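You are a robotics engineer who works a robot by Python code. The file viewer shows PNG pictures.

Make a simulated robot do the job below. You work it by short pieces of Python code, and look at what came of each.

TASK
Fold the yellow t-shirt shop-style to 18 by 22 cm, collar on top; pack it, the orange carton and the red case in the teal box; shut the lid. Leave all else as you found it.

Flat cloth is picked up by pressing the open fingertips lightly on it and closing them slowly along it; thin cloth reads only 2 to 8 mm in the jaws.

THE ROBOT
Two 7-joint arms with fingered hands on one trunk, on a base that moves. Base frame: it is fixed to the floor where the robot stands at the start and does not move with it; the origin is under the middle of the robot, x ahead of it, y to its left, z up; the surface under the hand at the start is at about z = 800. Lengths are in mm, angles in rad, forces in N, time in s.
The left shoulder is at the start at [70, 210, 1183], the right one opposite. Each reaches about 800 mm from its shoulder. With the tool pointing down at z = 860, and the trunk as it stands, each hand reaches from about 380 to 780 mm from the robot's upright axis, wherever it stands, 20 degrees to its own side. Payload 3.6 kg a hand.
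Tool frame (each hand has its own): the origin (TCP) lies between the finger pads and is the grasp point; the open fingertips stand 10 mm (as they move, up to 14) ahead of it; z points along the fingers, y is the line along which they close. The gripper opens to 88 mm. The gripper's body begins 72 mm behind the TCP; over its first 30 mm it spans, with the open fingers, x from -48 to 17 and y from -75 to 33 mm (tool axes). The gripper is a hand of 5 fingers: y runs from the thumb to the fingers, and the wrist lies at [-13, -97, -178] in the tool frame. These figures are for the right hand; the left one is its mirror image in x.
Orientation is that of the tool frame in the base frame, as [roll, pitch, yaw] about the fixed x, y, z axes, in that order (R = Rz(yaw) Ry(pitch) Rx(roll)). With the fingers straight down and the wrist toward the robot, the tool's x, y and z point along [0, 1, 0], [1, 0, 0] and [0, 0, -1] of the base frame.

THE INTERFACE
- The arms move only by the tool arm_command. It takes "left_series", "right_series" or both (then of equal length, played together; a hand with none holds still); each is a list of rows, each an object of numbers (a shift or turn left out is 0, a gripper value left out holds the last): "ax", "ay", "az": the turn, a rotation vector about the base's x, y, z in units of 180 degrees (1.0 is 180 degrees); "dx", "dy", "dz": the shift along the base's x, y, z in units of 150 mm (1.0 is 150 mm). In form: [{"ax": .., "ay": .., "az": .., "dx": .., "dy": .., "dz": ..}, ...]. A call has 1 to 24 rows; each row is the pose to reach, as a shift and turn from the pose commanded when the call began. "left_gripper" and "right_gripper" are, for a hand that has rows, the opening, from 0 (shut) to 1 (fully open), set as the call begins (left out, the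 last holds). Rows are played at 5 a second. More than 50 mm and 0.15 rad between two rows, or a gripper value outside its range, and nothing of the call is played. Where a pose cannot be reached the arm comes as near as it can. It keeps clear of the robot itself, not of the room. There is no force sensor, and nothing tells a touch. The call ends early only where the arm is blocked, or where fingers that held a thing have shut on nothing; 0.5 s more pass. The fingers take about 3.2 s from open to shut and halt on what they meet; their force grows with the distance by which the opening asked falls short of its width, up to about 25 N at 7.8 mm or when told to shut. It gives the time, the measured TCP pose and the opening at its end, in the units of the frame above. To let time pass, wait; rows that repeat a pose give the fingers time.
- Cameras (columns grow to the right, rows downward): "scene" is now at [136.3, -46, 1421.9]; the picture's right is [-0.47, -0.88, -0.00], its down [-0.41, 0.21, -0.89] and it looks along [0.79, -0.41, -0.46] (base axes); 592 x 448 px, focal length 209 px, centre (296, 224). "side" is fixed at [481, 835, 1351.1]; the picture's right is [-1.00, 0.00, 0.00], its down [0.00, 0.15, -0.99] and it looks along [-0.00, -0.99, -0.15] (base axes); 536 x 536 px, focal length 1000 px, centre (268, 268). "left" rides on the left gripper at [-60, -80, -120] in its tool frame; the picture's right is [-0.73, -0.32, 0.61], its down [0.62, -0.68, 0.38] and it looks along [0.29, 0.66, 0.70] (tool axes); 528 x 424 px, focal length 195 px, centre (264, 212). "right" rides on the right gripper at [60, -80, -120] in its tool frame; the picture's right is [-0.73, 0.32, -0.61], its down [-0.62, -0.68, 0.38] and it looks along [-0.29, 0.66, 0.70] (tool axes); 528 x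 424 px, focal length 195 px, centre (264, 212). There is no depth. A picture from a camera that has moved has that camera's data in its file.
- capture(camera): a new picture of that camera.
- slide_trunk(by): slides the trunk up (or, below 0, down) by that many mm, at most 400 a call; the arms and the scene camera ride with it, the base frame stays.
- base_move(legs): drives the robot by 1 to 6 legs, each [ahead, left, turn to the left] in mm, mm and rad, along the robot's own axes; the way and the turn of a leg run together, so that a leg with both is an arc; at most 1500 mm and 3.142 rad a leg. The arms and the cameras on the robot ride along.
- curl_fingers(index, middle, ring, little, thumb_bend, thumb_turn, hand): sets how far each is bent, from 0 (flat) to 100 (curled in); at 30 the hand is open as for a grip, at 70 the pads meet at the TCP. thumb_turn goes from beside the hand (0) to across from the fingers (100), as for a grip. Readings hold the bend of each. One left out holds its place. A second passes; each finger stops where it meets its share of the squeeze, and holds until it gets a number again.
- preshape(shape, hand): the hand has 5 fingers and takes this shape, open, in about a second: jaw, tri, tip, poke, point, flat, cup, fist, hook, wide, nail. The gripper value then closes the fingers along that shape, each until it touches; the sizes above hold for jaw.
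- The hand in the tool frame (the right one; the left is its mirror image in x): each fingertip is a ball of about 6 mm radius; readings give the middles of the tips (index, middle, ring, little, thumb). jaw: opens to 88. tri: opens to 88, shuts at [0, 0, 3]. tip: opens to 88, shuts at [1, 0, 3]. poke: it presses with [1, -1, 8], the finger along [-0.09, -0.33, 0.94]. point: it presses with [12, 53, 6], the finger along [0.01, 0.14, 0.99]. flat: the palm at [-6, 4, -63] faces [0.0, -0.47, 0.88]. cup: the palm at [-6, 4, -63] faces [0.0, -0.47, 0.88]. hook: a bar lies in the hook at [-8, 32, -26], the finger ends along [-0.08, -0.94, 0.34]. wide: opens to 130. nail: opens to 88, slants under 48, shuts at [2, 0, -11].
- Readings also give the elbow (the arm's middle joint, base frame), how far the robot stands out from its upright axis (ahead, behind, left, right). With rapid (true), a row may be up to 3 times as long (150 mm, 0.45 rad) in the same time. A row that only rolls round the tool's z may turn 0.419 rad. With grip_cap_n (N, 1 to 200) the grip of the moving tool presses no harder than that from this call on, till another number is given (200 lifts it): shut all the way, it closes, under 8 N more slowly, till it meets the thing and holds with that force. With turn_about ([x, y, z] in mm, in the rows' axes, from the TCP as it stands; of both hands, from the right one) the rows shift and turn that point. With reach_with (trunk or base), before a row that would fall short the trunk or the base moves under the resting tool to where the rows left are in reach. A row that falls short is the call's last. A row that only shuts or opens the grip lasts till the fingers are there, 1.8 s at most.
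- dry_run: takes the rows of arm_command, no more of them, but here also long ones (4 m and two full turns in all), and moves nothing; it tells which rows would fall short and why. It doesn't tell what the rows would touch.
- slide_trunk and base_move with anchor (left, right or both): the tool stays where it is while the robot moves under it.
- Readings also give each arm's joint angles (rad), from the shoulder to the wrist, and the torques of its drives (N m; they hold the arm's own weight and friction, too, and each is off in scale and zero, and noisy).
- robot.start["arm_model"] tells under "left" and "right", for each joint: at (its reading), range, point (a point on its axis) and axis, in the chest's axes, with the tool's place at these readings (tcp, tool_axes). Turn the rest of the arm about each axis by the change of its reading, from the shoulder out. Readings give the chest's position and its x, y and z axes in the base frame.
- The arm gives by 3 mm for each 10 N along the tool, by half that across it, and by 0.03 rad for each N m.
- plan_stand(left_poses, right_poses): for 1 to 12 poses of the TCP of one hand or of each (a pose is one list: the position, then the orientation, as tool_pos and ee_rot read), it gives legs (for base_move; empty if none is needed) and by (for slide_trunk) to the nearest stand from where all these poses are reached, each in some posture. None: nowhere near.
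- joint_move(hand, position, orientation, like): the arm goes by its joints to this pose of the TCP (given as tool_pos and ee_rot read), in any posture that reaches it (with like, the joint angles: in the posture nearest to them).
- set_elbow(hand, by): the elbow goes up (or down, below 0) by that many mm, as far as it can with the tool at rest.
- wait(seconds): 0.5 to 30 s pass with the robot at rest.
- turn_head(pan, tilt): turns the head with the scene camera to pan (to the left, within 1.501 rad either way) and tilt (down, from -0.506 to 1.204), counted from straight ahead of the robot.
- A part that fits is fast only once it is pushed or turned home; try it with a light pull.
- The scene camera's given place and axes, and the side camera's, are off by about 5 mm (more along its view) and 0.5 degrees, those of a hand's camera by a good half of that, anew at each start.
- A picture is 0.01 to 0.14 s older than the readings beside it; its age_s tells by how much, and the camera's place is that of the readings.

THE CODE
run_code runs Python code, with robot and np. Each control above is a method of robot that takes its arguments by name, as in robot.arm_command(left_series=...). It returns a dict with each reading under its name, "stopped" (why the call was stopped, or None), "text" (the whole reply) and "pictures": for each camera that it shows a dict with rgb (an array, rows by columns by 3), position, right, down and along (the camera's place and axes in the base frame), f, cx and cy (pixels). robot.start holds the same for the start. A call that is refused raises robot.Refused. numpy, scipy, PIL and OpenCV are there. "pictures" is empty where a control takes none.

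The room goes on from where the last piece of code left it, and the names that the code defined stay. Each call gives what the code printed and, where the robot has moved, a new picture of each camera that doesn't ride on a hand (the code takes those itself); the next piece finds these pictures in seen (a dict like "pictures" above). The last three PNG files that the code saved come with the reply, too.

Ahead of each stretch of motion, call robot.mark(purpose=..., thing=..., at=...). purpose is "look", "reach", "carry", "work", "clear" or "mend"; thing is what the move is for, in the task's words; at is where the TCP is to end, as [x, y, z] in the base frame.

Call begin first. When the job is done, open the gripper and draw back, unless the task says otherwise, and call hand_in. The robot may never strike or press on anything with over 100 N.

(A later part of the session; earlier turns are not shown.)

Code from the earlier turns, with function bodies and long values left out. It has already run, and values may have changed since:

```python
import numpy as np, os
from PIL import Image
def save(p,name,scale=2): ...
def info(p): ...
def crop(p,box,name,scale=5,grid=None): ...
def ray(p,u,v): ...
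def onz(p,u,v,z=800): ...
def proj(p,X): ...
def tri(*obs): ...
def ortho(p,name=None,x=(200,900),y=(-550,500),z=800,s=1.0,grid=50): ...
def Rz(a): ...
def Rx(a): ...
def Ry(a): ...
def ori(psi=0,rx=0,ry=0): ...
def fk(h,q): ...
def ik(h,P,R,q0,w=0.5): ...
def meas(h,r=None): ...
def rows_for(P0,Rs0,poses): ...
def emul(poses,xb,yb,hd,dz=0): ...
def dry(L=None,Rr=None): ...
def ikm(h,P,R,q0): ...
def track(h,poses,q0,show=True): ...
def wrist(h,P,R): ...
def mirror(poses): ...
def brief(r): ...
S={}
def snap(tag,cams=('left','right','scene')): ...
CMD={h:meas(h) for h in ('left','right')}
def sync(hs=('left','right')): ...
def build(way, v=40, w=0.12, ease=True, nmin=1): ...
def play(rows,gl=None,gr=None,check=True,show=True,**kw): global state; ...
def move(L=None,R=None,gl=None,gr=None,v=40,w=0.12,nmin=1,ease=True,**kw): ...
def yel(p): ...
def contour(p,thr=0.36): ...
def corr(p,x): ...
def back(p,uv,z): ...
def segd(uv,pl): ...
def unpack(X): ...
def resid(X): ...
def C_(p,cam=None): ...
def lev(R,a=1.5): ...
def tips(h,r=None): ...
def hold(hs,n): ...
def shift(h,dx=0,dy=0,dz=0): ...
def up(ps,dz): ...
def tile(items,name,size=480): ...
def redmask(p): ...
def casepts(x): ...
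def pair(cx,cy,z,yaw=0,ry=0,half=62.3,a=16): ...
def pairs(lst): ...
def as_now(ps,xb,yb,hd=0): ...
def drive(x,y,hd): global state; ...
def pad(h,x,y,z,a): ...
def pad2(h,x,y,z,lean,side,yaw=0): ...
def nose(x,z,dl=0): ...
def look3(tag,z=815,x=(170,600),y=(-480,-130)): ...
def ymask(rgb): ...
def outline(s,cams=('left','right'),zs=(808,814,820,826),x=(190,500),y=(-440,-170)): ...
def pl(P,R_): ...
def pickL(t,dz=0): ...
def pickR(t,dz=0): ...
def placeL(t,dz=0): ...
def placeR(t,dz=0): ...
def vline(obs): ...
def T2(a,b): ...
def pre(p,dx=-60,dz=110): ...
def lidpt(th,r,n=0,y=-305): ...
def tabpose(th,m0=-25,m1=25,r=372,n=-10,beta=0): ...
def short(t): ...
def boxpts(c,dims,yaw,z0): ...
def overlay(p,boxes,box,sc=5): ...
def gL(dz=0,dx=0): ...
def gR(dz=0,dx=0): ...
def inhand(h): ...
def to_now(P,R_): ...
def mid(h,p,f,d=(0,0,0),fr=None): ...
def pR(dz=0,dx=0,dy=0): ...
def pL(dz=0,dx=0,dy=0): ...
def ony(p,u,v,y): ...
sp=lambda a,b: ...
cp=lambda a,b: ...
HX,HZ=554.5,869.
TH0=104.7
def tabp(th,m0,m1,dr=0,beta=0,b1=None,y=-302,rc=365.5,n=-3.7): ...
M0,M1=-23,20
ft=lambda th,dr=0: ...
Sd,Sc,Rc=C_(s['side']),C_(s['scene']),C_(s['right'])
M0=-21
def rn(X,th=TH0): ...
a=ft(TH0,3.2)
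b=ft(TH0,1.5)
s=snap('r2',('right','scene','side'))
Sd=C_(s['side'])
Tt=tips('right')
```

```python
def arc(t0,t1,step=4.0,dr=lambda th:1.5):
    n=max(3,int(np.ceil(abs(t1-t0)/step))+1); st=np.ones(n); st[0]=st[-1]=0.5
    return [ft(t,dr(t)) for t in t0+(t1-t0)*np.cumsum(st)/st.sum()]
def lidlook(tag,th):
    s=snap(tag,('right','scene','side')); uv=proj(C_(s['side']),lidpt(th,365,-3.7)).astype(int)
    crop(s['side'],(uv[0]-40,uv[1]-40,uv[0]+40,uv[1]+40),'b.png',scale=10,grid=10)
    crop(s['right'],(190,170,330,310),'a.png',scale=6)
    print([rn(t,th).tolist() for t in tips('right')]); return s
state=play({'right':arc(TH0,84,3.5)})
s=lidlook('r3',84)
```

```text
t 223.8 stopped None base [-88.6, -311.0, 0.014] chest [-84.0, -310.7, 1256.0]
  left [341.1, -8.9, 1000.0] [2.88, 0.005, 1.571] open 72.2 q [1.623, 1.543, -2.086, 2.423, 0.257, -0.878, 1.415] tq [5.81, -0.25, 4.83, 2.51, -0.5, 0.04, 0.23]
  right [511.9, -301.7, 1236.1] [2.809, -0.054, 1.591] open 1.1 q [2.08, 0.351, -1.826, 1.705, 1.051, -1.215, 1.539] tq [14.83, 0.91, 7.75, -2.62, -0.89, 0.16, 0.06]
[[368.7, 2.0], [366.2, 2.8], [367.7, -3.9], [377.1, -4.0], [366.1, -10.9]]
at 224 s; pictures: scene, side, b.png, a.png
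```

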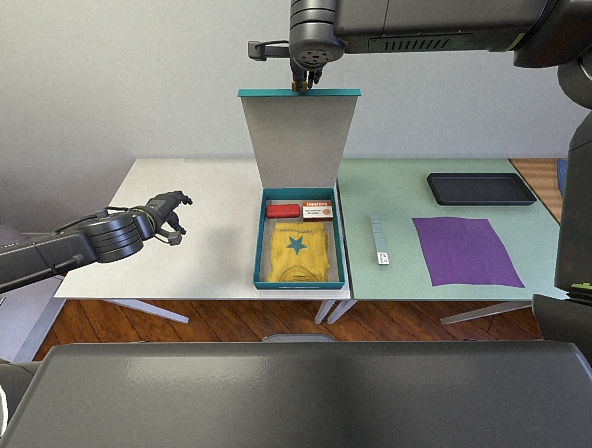

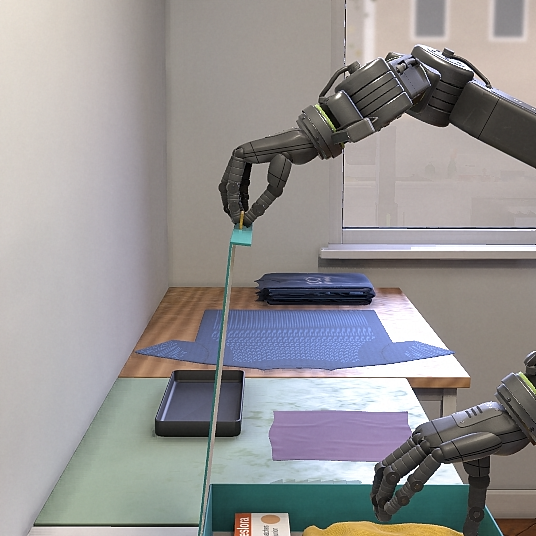

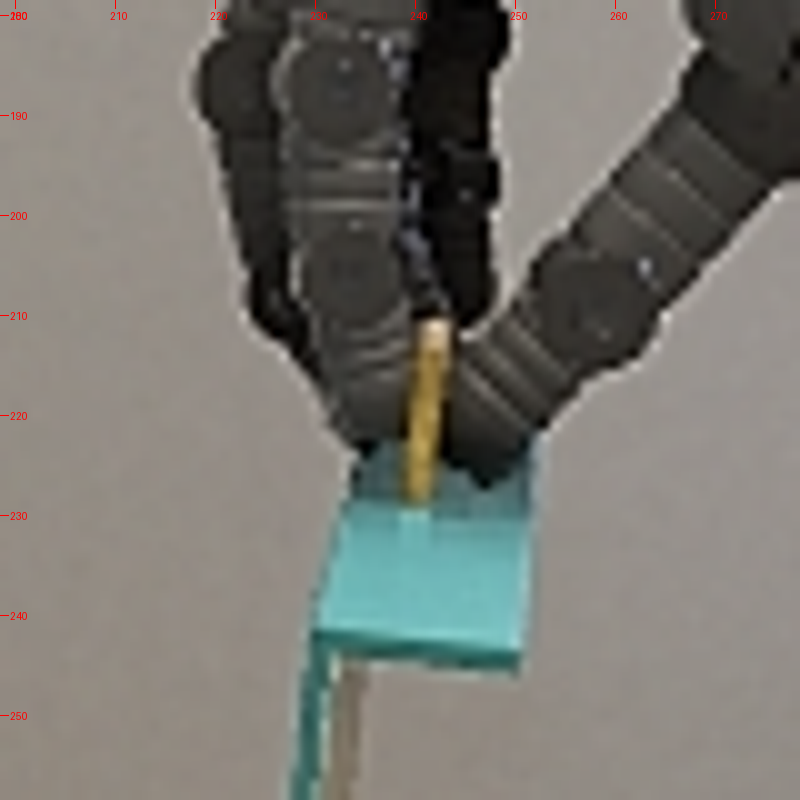

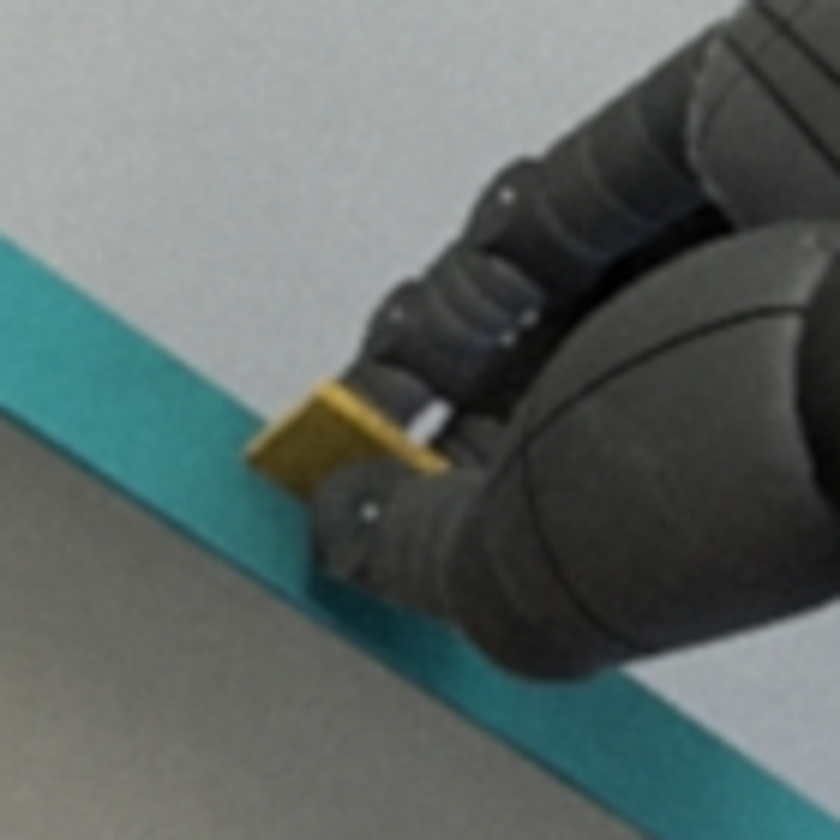

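```python
state=play({'right':arc(84,64,3.5,dr=lambda th:max(-0.3,1.5-(84-th)*0.3))})
s=lidlook('r4',64)
Image.fromarray(np.hstack([np.array(Image.fromarray(S[t]['side']['rgb'].astype(np.uint8)).crop((190,470,300,536)).resize((550,330),Image.BICUBIC)) for t in('r1','r3','r4')])).save('c.png')
print(state['right_elbow'])
```

```text
t 226.4 stopped None base [-88.6, -311.0, 0.014] chest [-85.2, -310.7, 1256.1]
  left [340.6, -9.0, 1000.2] [2.878, 0.005, 1.571] open 72.2 q [1.621, 1.541, -2.086, 2.421, 0.257, -0.878, 1.417] tq [5.8, 0.15, 4.81, 2.31, -0.46, 0.06, 0.24]
  right [389.7, -301.6, 1198.2] [2.598, -0.036, 1.596] open 1.5 q [2.457, 0.187, -2.162, 2.274, 0.888, -1.299, 2.304] tq [8.74, 1.58, 3.48, -3.38, -0.65, -0.48, 0.11]
[[365.9, 1.4], [364.9, 1.2], [366.6, -4.0], [376.1, -2.8], [365.7, -11.1]]
[191.0, -552.0, 1483.0]
at 226 s; pictures: scene, side, b.png, a.png, c.png
```

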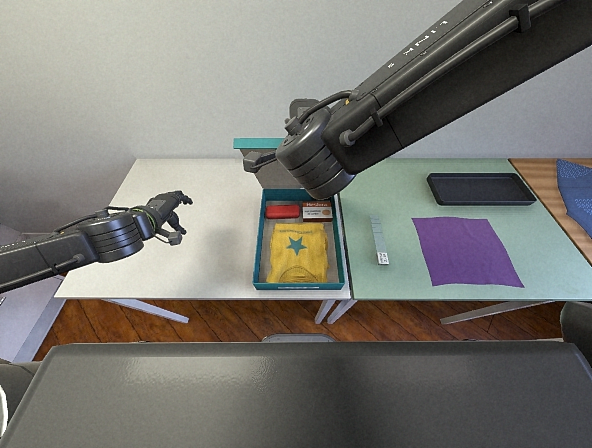

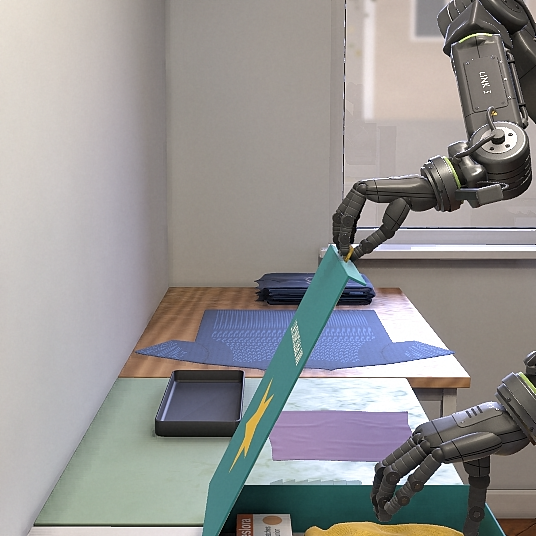

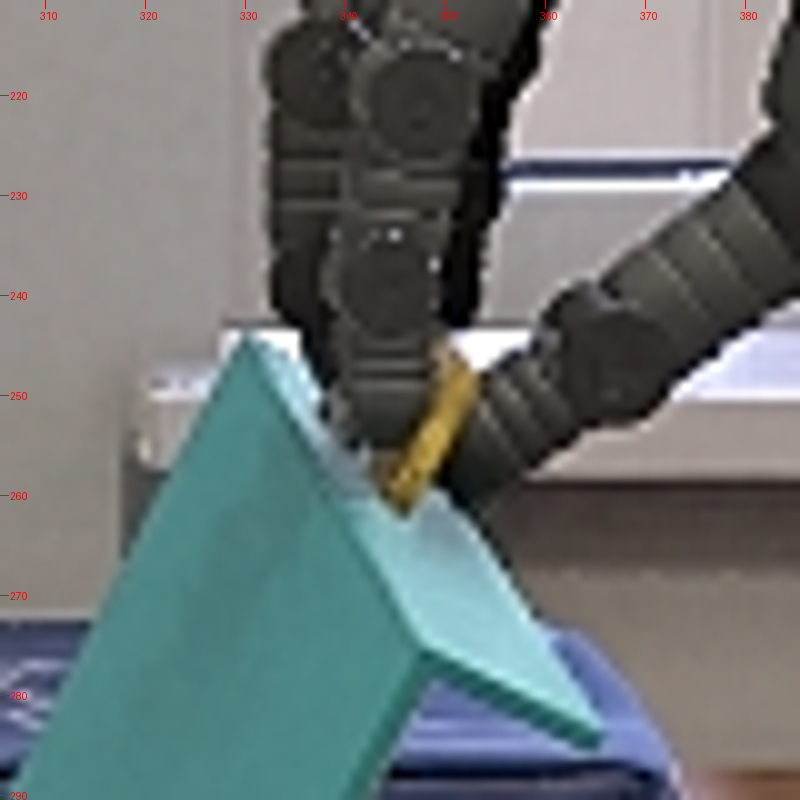

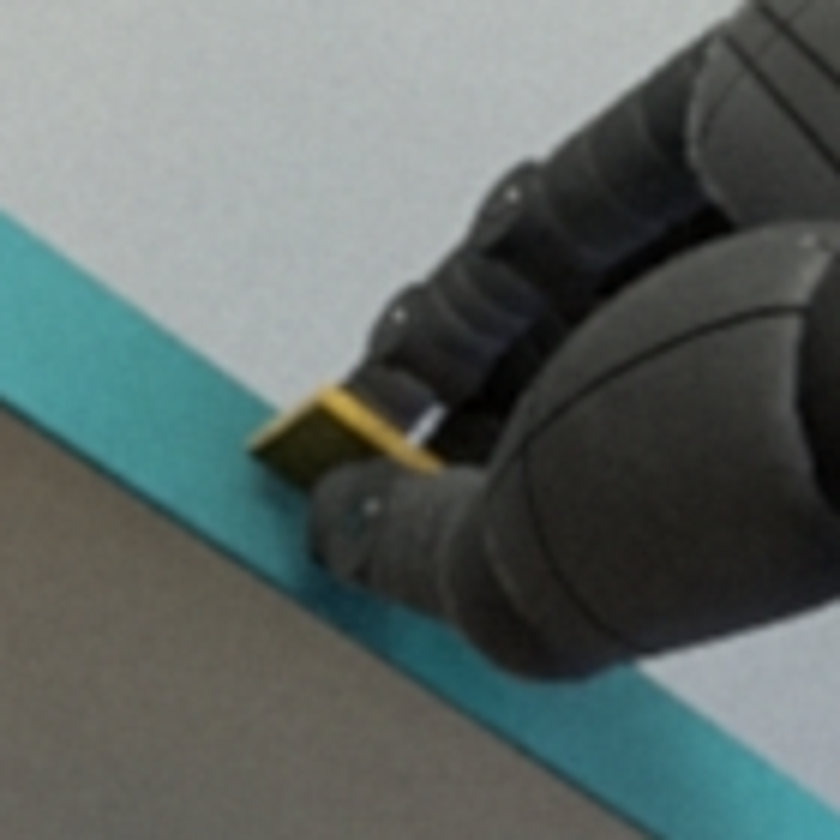

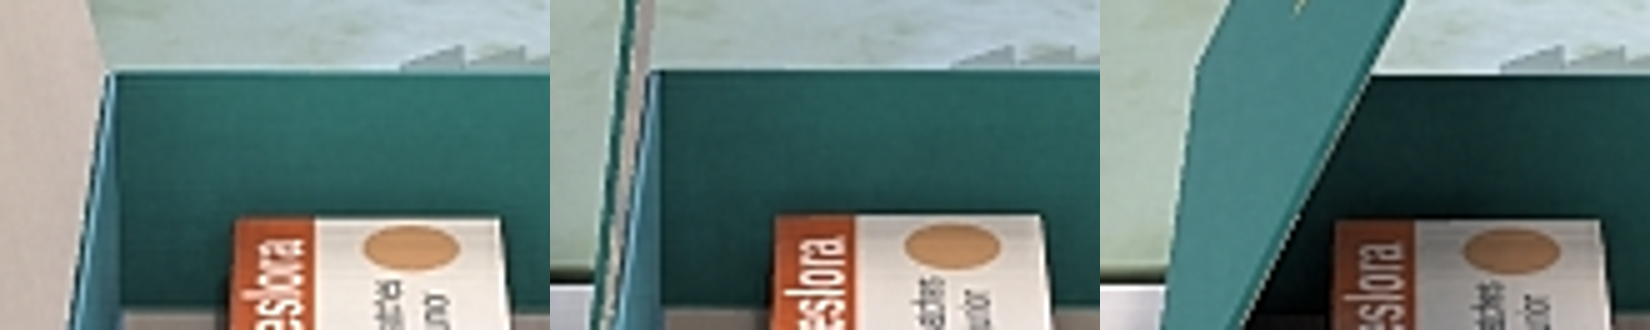

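```python
x0,y0,h0=state['robot x, y, heading']
for xb,yb in[(-300,-190),(-320,-190),(-300,-160),(-280,-160),(-280,-130)]:
    a=[tabp(th,M0,M1,0,4,0) for th in np.linspace(64,0,17)]; a.append((a[-1][0]+[-50,0,10],a[-1][1]))
    p2=as_now(a,xb,yb,np.degrees(h0)); c=CMD['right']
    Rs=[(c[0]+(p2[0][0]-c[0])*f,c[1]) for f in(.25,.5,.75)]+p2
    print(xb,yb,short(dry(None,Rs))[:170])
ims=[]
for t,k in[('e','right'),('p0','left'),('t3b','right'),('p1','right'),('t3a','left'),('G','left')]:
    ortho(C_(S[t][k]),'/tmp/o.bmp',x=(-1200,200),y=(-800,600),z=0,s=0.37,grid=200); ims.append(np.array(Image.open('/tmp/o.bmp')))
Image.fromarray(np.vstack([np.hstack(ims[:3]),np.hstack(ims[3:])])).save('a.png')
```

```text
-300 -190 every row is in reach
-320 -190 every row is in reach
-300 -160 every row is in reach
-280 -160 every row is in reach
-280 -130 every row is in reach
at 226 s; pictures: scene, side, a.png
```

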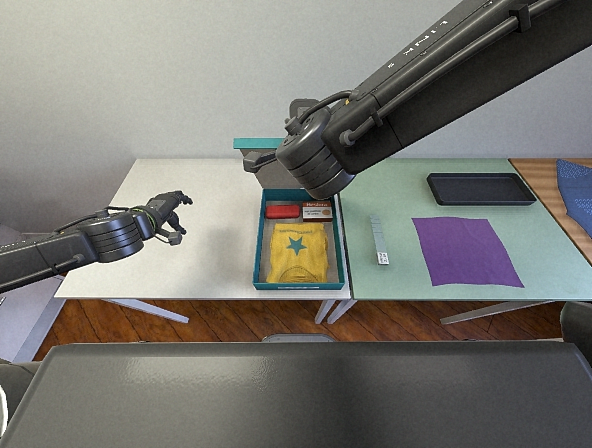

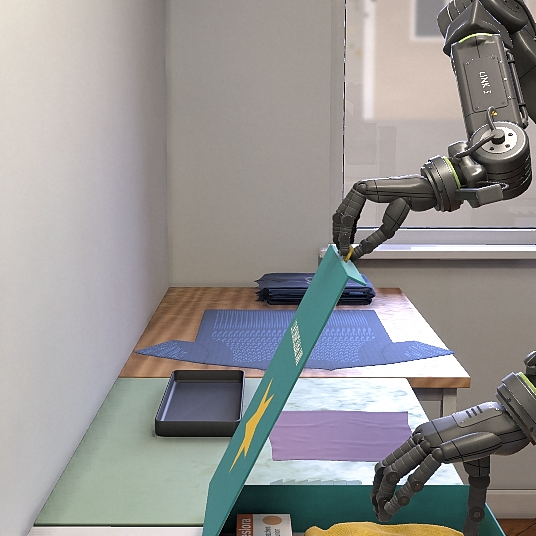

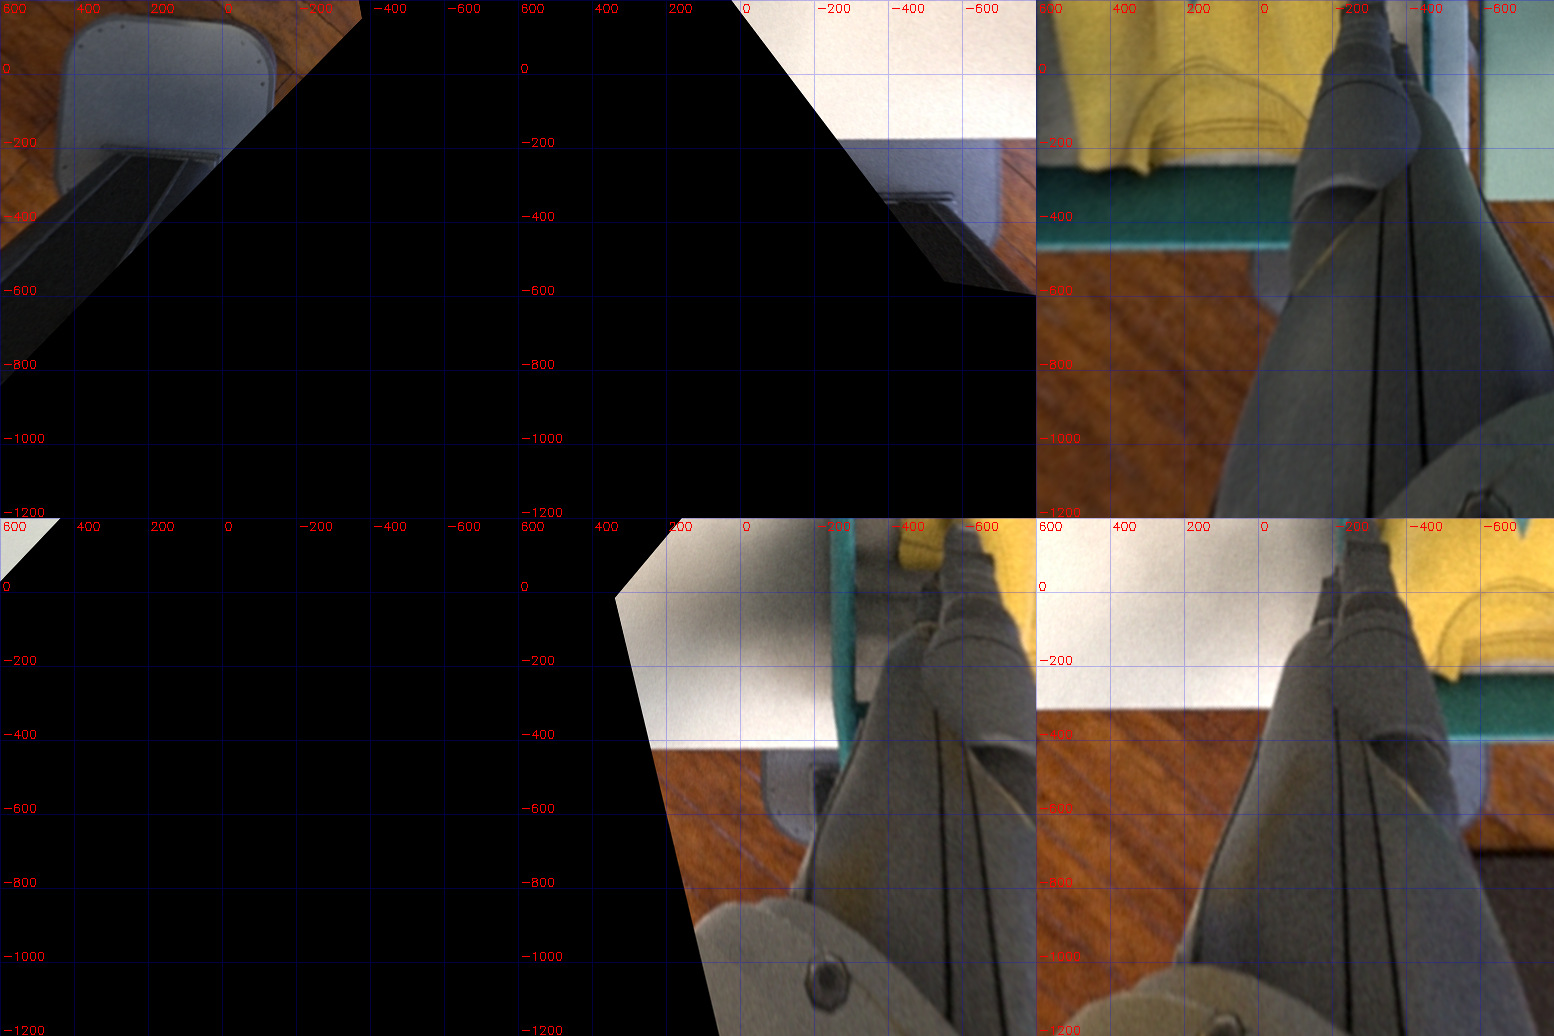

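```python
robot.mark(purpose='work',thing='lid of the teal box',at=[float(v) for v in ft(0)[0]])
d=Rz(-np.degrees(h0))@np.array([-292-x0,-172-y0,0]); keep=CMD['right']
state=robot.base_move(legs=[[float(d[0]),float(d[1]),0.0]],anchor='right'); brief(state); print(state['text'][:200]); sync()
print(keep[0],CMD['right'][0])
s=lidlook('r5',64)
Image.fromarray(np.hstack([np.array(Image.fromarray(S[t]['side']['rgb'].astype(np.uint8)).crop((190,470,300,536)).resize((550,330),Image.BICUBIC)) for t in('r1','r4','r5')])).save('c.png')
print(state['right_elbow'])
```

```text
t 232.1 stopped None base [-288.5, -171.3, 0.012] chest [-289.3, -169.2, 1256.4]
  left [138.1, 130.1, 1000.2] [2.878, 0.005, 1.566] open 72.2 q [1.621, 1.541, -2.086, 2.421, 0.255, -0.878, 1.417] tq [5.43, -0.21, 4.89, 2.36, -0.48, 0.06, 0.25]
  right [387.9, -302.1, 1198.5] [2.598, -0.037, 1.592] open 0.7 q [2.286, 0.452, -2.459, 1.709, 0.649, -0.696, 1.951] tq [12.48, -0.42, 3.18, -3.69, -0.28, -0.69, -0.01]
time: 232.1
left_tool_pos: [138.1, 130.1, 1000.2]
left_ee_rot: [2.878, 0.005, 1.566]
left_opening: 72.2
left_shape: jaw
left_bend: [39.0, 39.0, 39.0, 40.0, 37.0, 98.0]
left_fingertips: [[-5.1, 39.9, 3
[ 389.53482884 -302.1279853  1198.18509903] [ 387.9 -302.1 1198.5]
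[[367.0, -0.0], [366.0, -0.3], [367.7, -5.6], [377.2, -4.4], [365.9, -12.1]]
[10.0, -496.0, 1426.0]
at 232 s; pictures: scene, side, b.png, a.png, c.png
```

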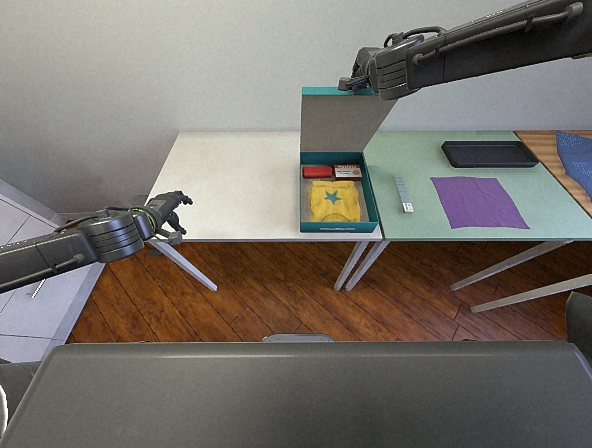

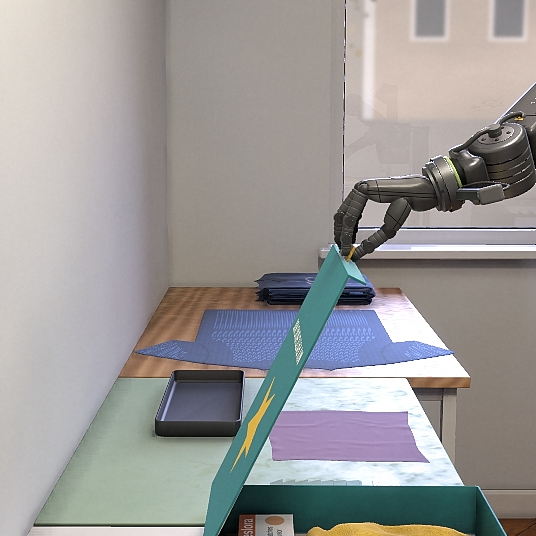

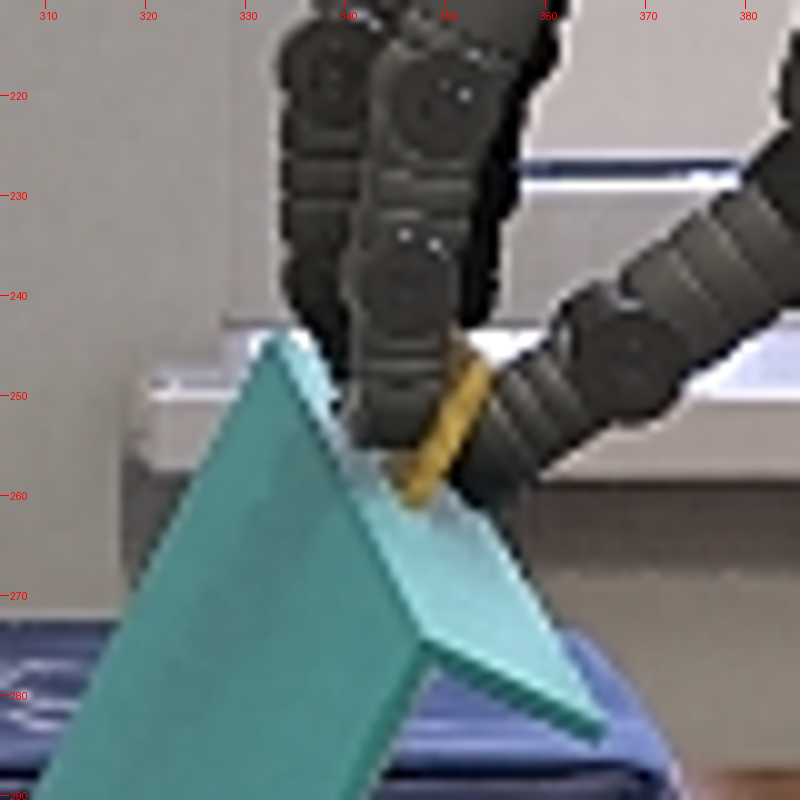

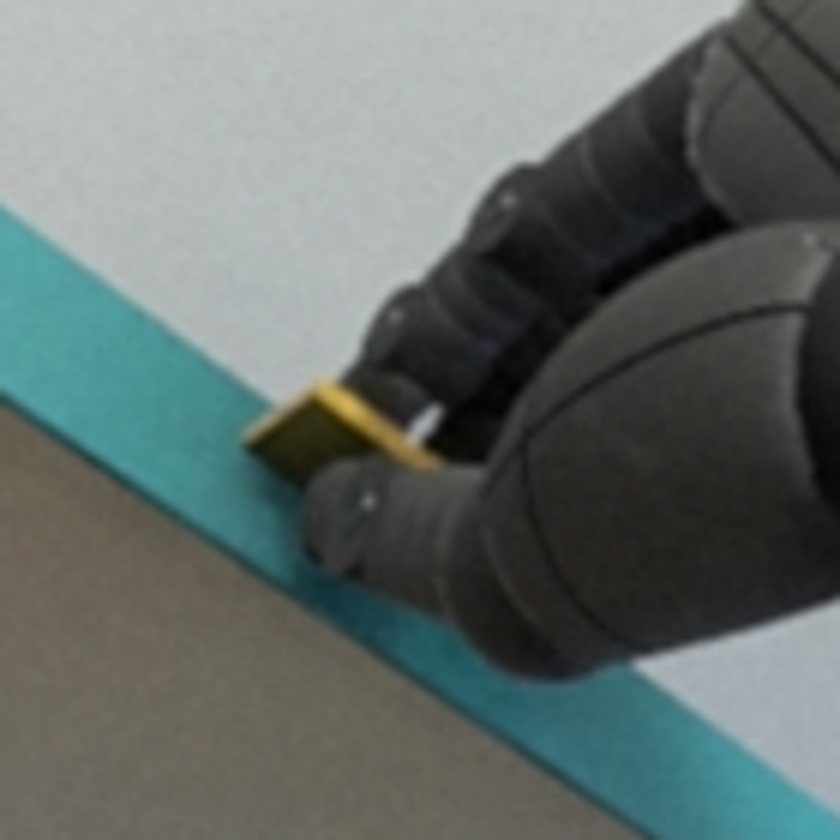

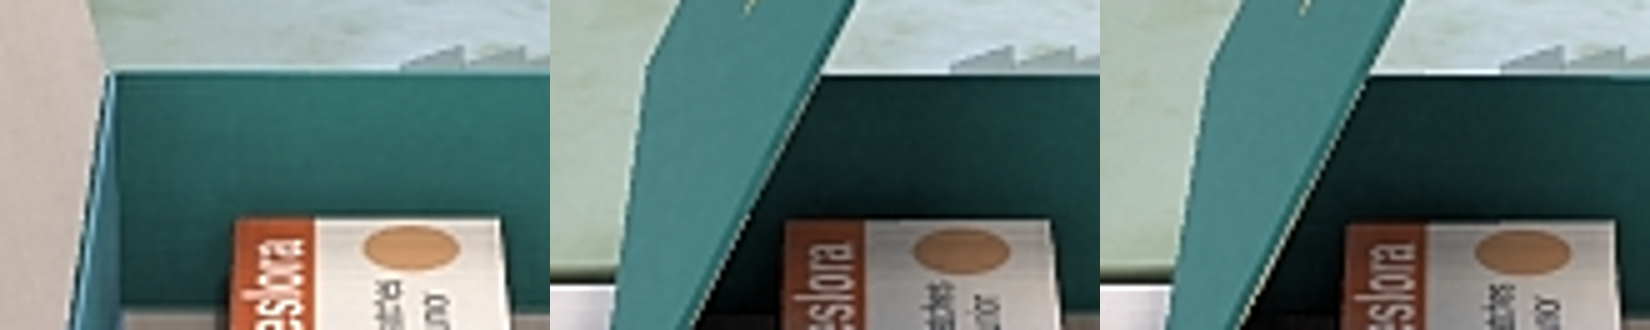

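```python
HX=552.6
state=play({'right':arc(64,7,4.2,dr=lambda th:-0.3)})
s=snap('r6',('left','right','scene','side'))
crop(s['scene'],(280,140,400,260),'b.png',scale=8,grid=10); save(s['right'],'a.png')
print([rn(t,7).tolist() for t in tips('right')],state['right_elbow'])
```

```text
t 235.6 stopped None base [-288.4, -171.4, 0.012] chest [-289.6, -169.8, 1255.7]
  left [138.4, 129.8, 1000.1] [2.878, 0.003, 1.566] open 72.2 q [1.646, 1.539, -2.107, 2.419, 0.26, -0.876, 1.415] tq [6.27, 0.1, 5.1, 2.6, -0.4, 0.08, 0.22]
  right [186.8, -302.9, 910.8] [1.997, -0.001, 1.572] open 0.4 q [0.3, 0.696, -1.29, 1.798, -1.428, -1.271, 2.009] tq [5.23, 3.11, 3.63, 4.68, -0.6, -0.45, 0.01]
[[363.9, 0.9], [363.9, -0.3], [367.8, -3.7], [376.7, 1.2], [368.3, -9.9]] [-136.0, -556.0, 1016.0]
at 236 s; pictures: scene, side, b.png, a.png
```

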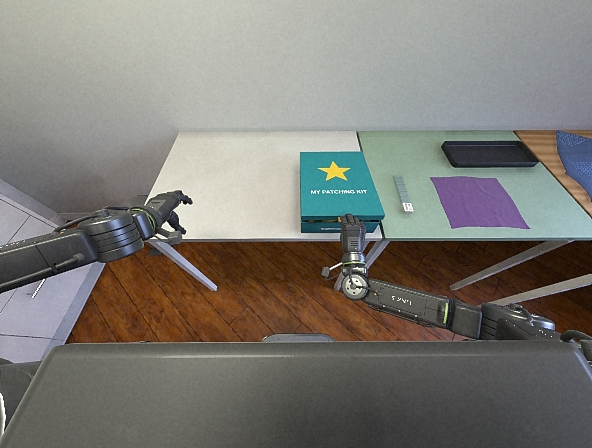

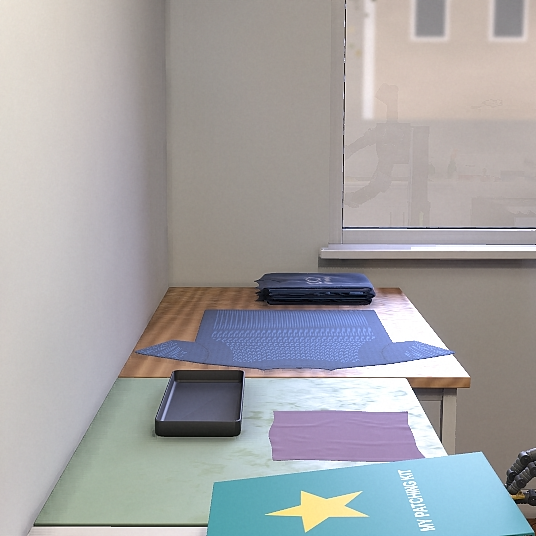

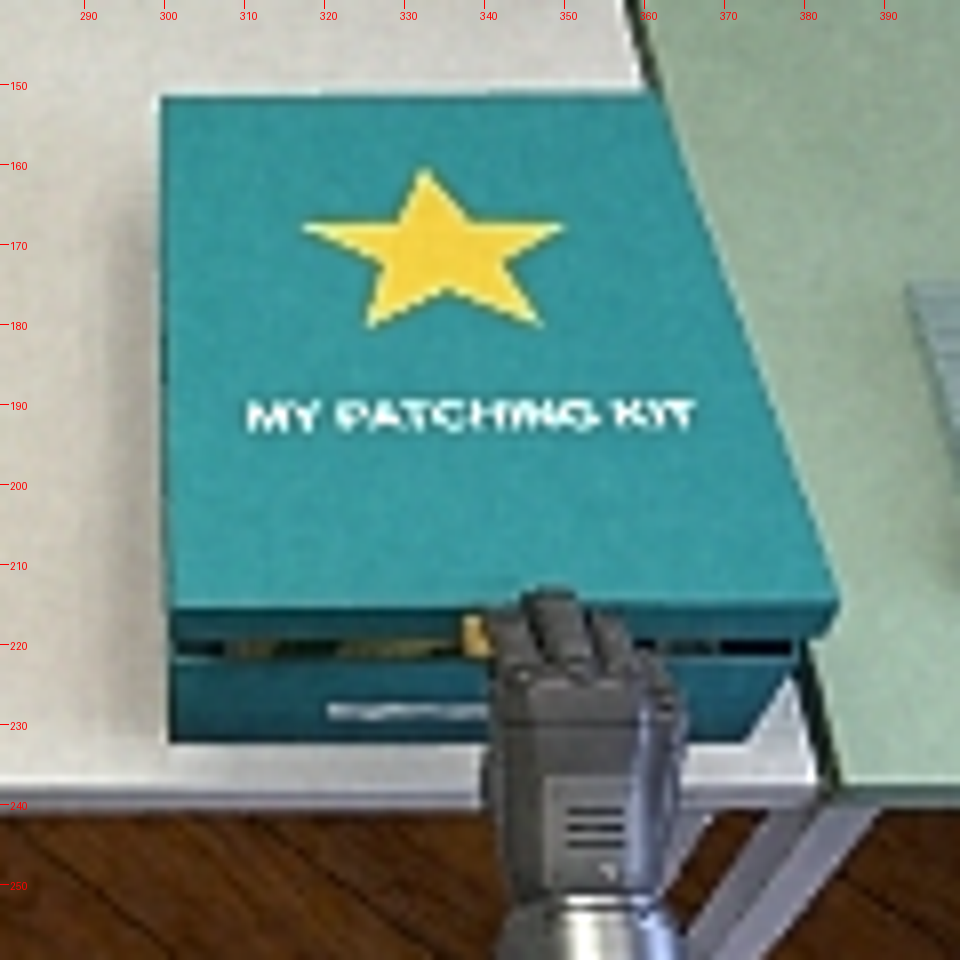

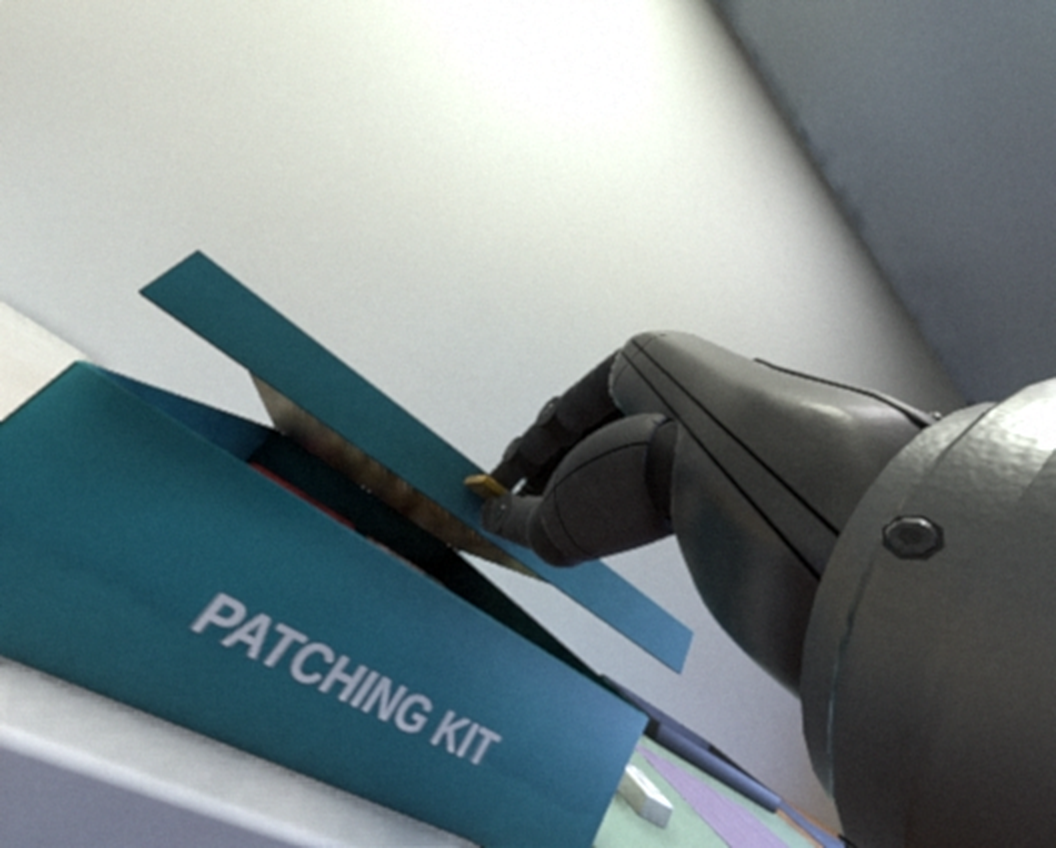

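```python
state=play({'right':[ft(t,-0.3) for t in(5.5,3.5,2.0,0.8,0.0,-0.35)]})
s=snap('r7',('left','right','scene','side'))
crop(s['scene'],(280,140,400,260),'b.png',scale=8,grid=10); save(s['right'],'a.png')
crop(s['side'],(190,460,536,536),'c.png',scale=4,grid=20)
print([rn(t,0).tolist() for t in tips('right')],CMD['right'][0],meas('right')[0])
```

```text
t 237.2 stopped None base [-288.4, -171.4, 0.012] chest [-290.9, -169.9, 1256.7]
  left [137.5, 129.6, 1000.4] [2.878, 0.005, 1.566] open 72.2 q [1.642, 1.538, -2.11, 2.417, 0.255, -0.874, 1.421] tq [5.86, -1.0, 5.13, 1.74, -0.37, 0.06, 0.22]
  right [184.1, -302.9, 865.8] [1.916, 0.003, 1.573] open 0.4 q [0.145, 0.548, -1.112, 1.525, -1.728, -1.208, 2.22] tq [2.88, 2.59, 1.66, 2.79, 0.16, 0.18, 0.03]
[[364.2, 1.2], [362.5, 1.0], [368.1, -3.7], [376.7, 1.6], [369.0, -9.9]] [ 184.60654399 -301.99929987  864.0847792 ] [ 184.1 -302.9  865.8]
at 237 s; pictures: scene, side, b.png, a.png, c.png
```

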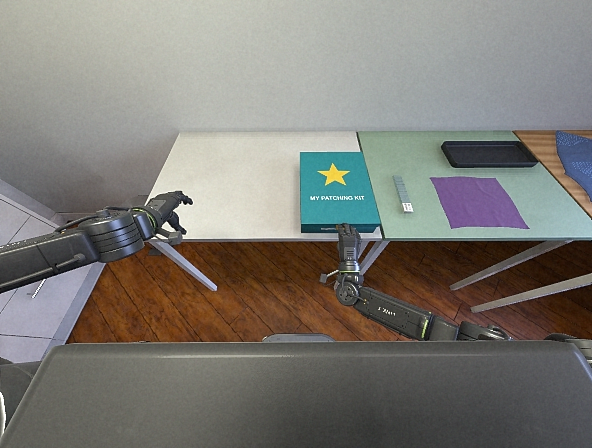

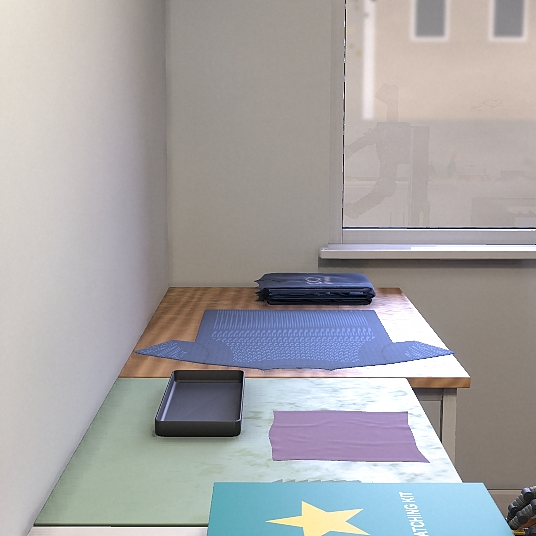

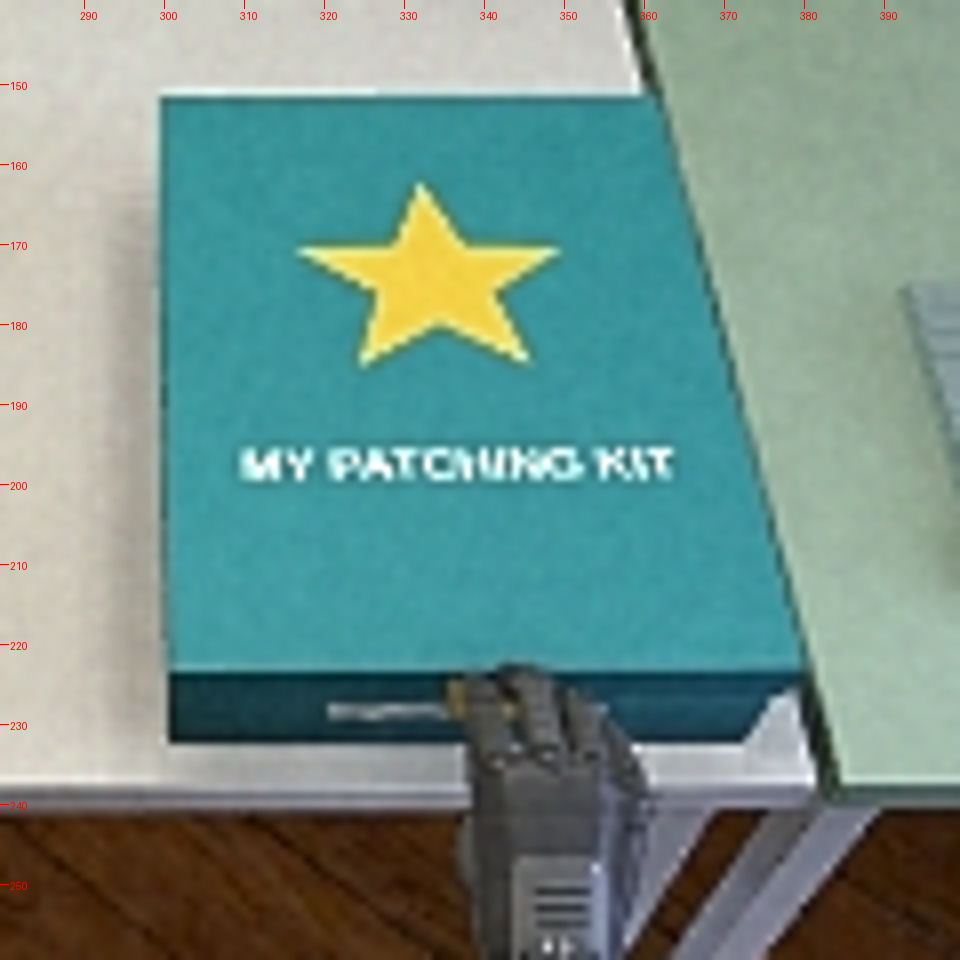

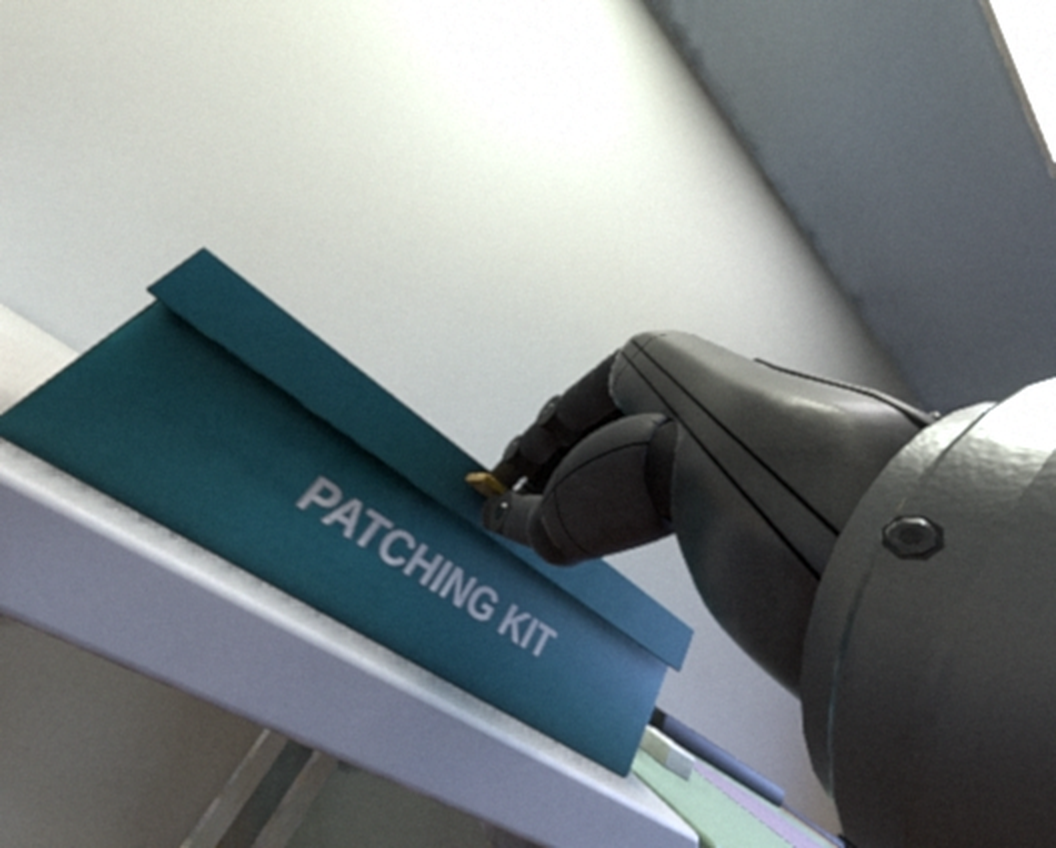

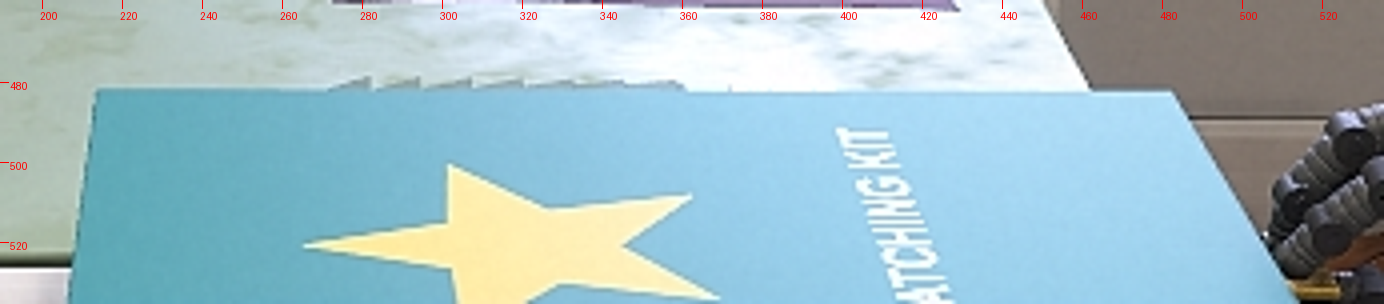

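```python
c=ft(0,-0.3); Rb=c[1]
way=[(c[0]+[-14,0,4],Rb),(c[0]+[-50,-15,25],Ry(5)@Rb),(c[0]+[-70,-45,85],Ry(15)@Rb)]
print(short(dry(None,way)))
robot.mark(purpose='clear',thing='lid of the teal box',at=[float(v) for v in way[-1][0]])
state=play({'right':[c,c]},gr=0.3,grip_cap_n=200)
move(R=way,gr=1.0,v=26)
s=snap('r8',('left','right','scene','side'))
crop(s['scene'],(280,140,400,260),'b.png',scale=8,grid=10); save(s['right'],'a.png')
Image.fromarray(np.vstack([np.array(Image.fromarray(S[t]['side']['rgb'].astype(np.uint8)).crop((190,460,536,536)).resize((1384,304),Image.BICUBIC)) for t in('r5','r7','r8')])).save('c.png')
print(tips('right'))
```

```text
every row is in reach
t 238.1 stopped None base [-288.4, -171.4, 0.012] chest [-290.1, -170.1, 1256.5]
  left [138.2, 129.6, 1000.4] [2.878, 0.003, 1.566] open 72.2 q [1.644, 1.538, -2.108, 2.417, 0.257, -0.876, 1.419] tq [5.75, -0.13, 4.89, 2.21, -0.44, 0.05, 0.22]
  right [183.5, -303.0, 865.8] [1.923, 0.002, 1.575] open 12.9 q [0.14, 0.552, -1.11, 1.538, -1.723, -1.203, 2.211] tq [5.62, 2.77, 3.12, 4.66, -0.57, -0.64, -0.01]
t 240.2 stopped None base [-288.4, -171.4, 0.012] chest [-290.3, -170.5, 1256.3]
  left [138.4, 129.3, 1000.3] [2.878, 0.003, 1.566] open 72.2 q [1.644, 1.536, -2.108, 2.417, 0.258, -0.876, 1.419] tq [6.18, -0.01, 4.96, 2.35, -0.43, 0.04, 0.24]
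  right [114.3, -347.4, 950.9] [2.183, 0.002, 1.571] open 81.8 q [-0.143, 0.895, -0.901, 2.244, -1.309, -1.096, 1.765] tq [2.86, 5.28, 2.97, 5.1, -0.71, -0.26, 0.0]
[[ 142.9 -342.4  989.2]
 [ 145.4 -357.2  990.1]
 [ 143.1 -371.3  991.7]
 [ 128.8 -383.3  999.2]
 [  86.3 -347.   909. ]]
at 242 s; pictures: scene, side, b.png, a.png, c.png
```

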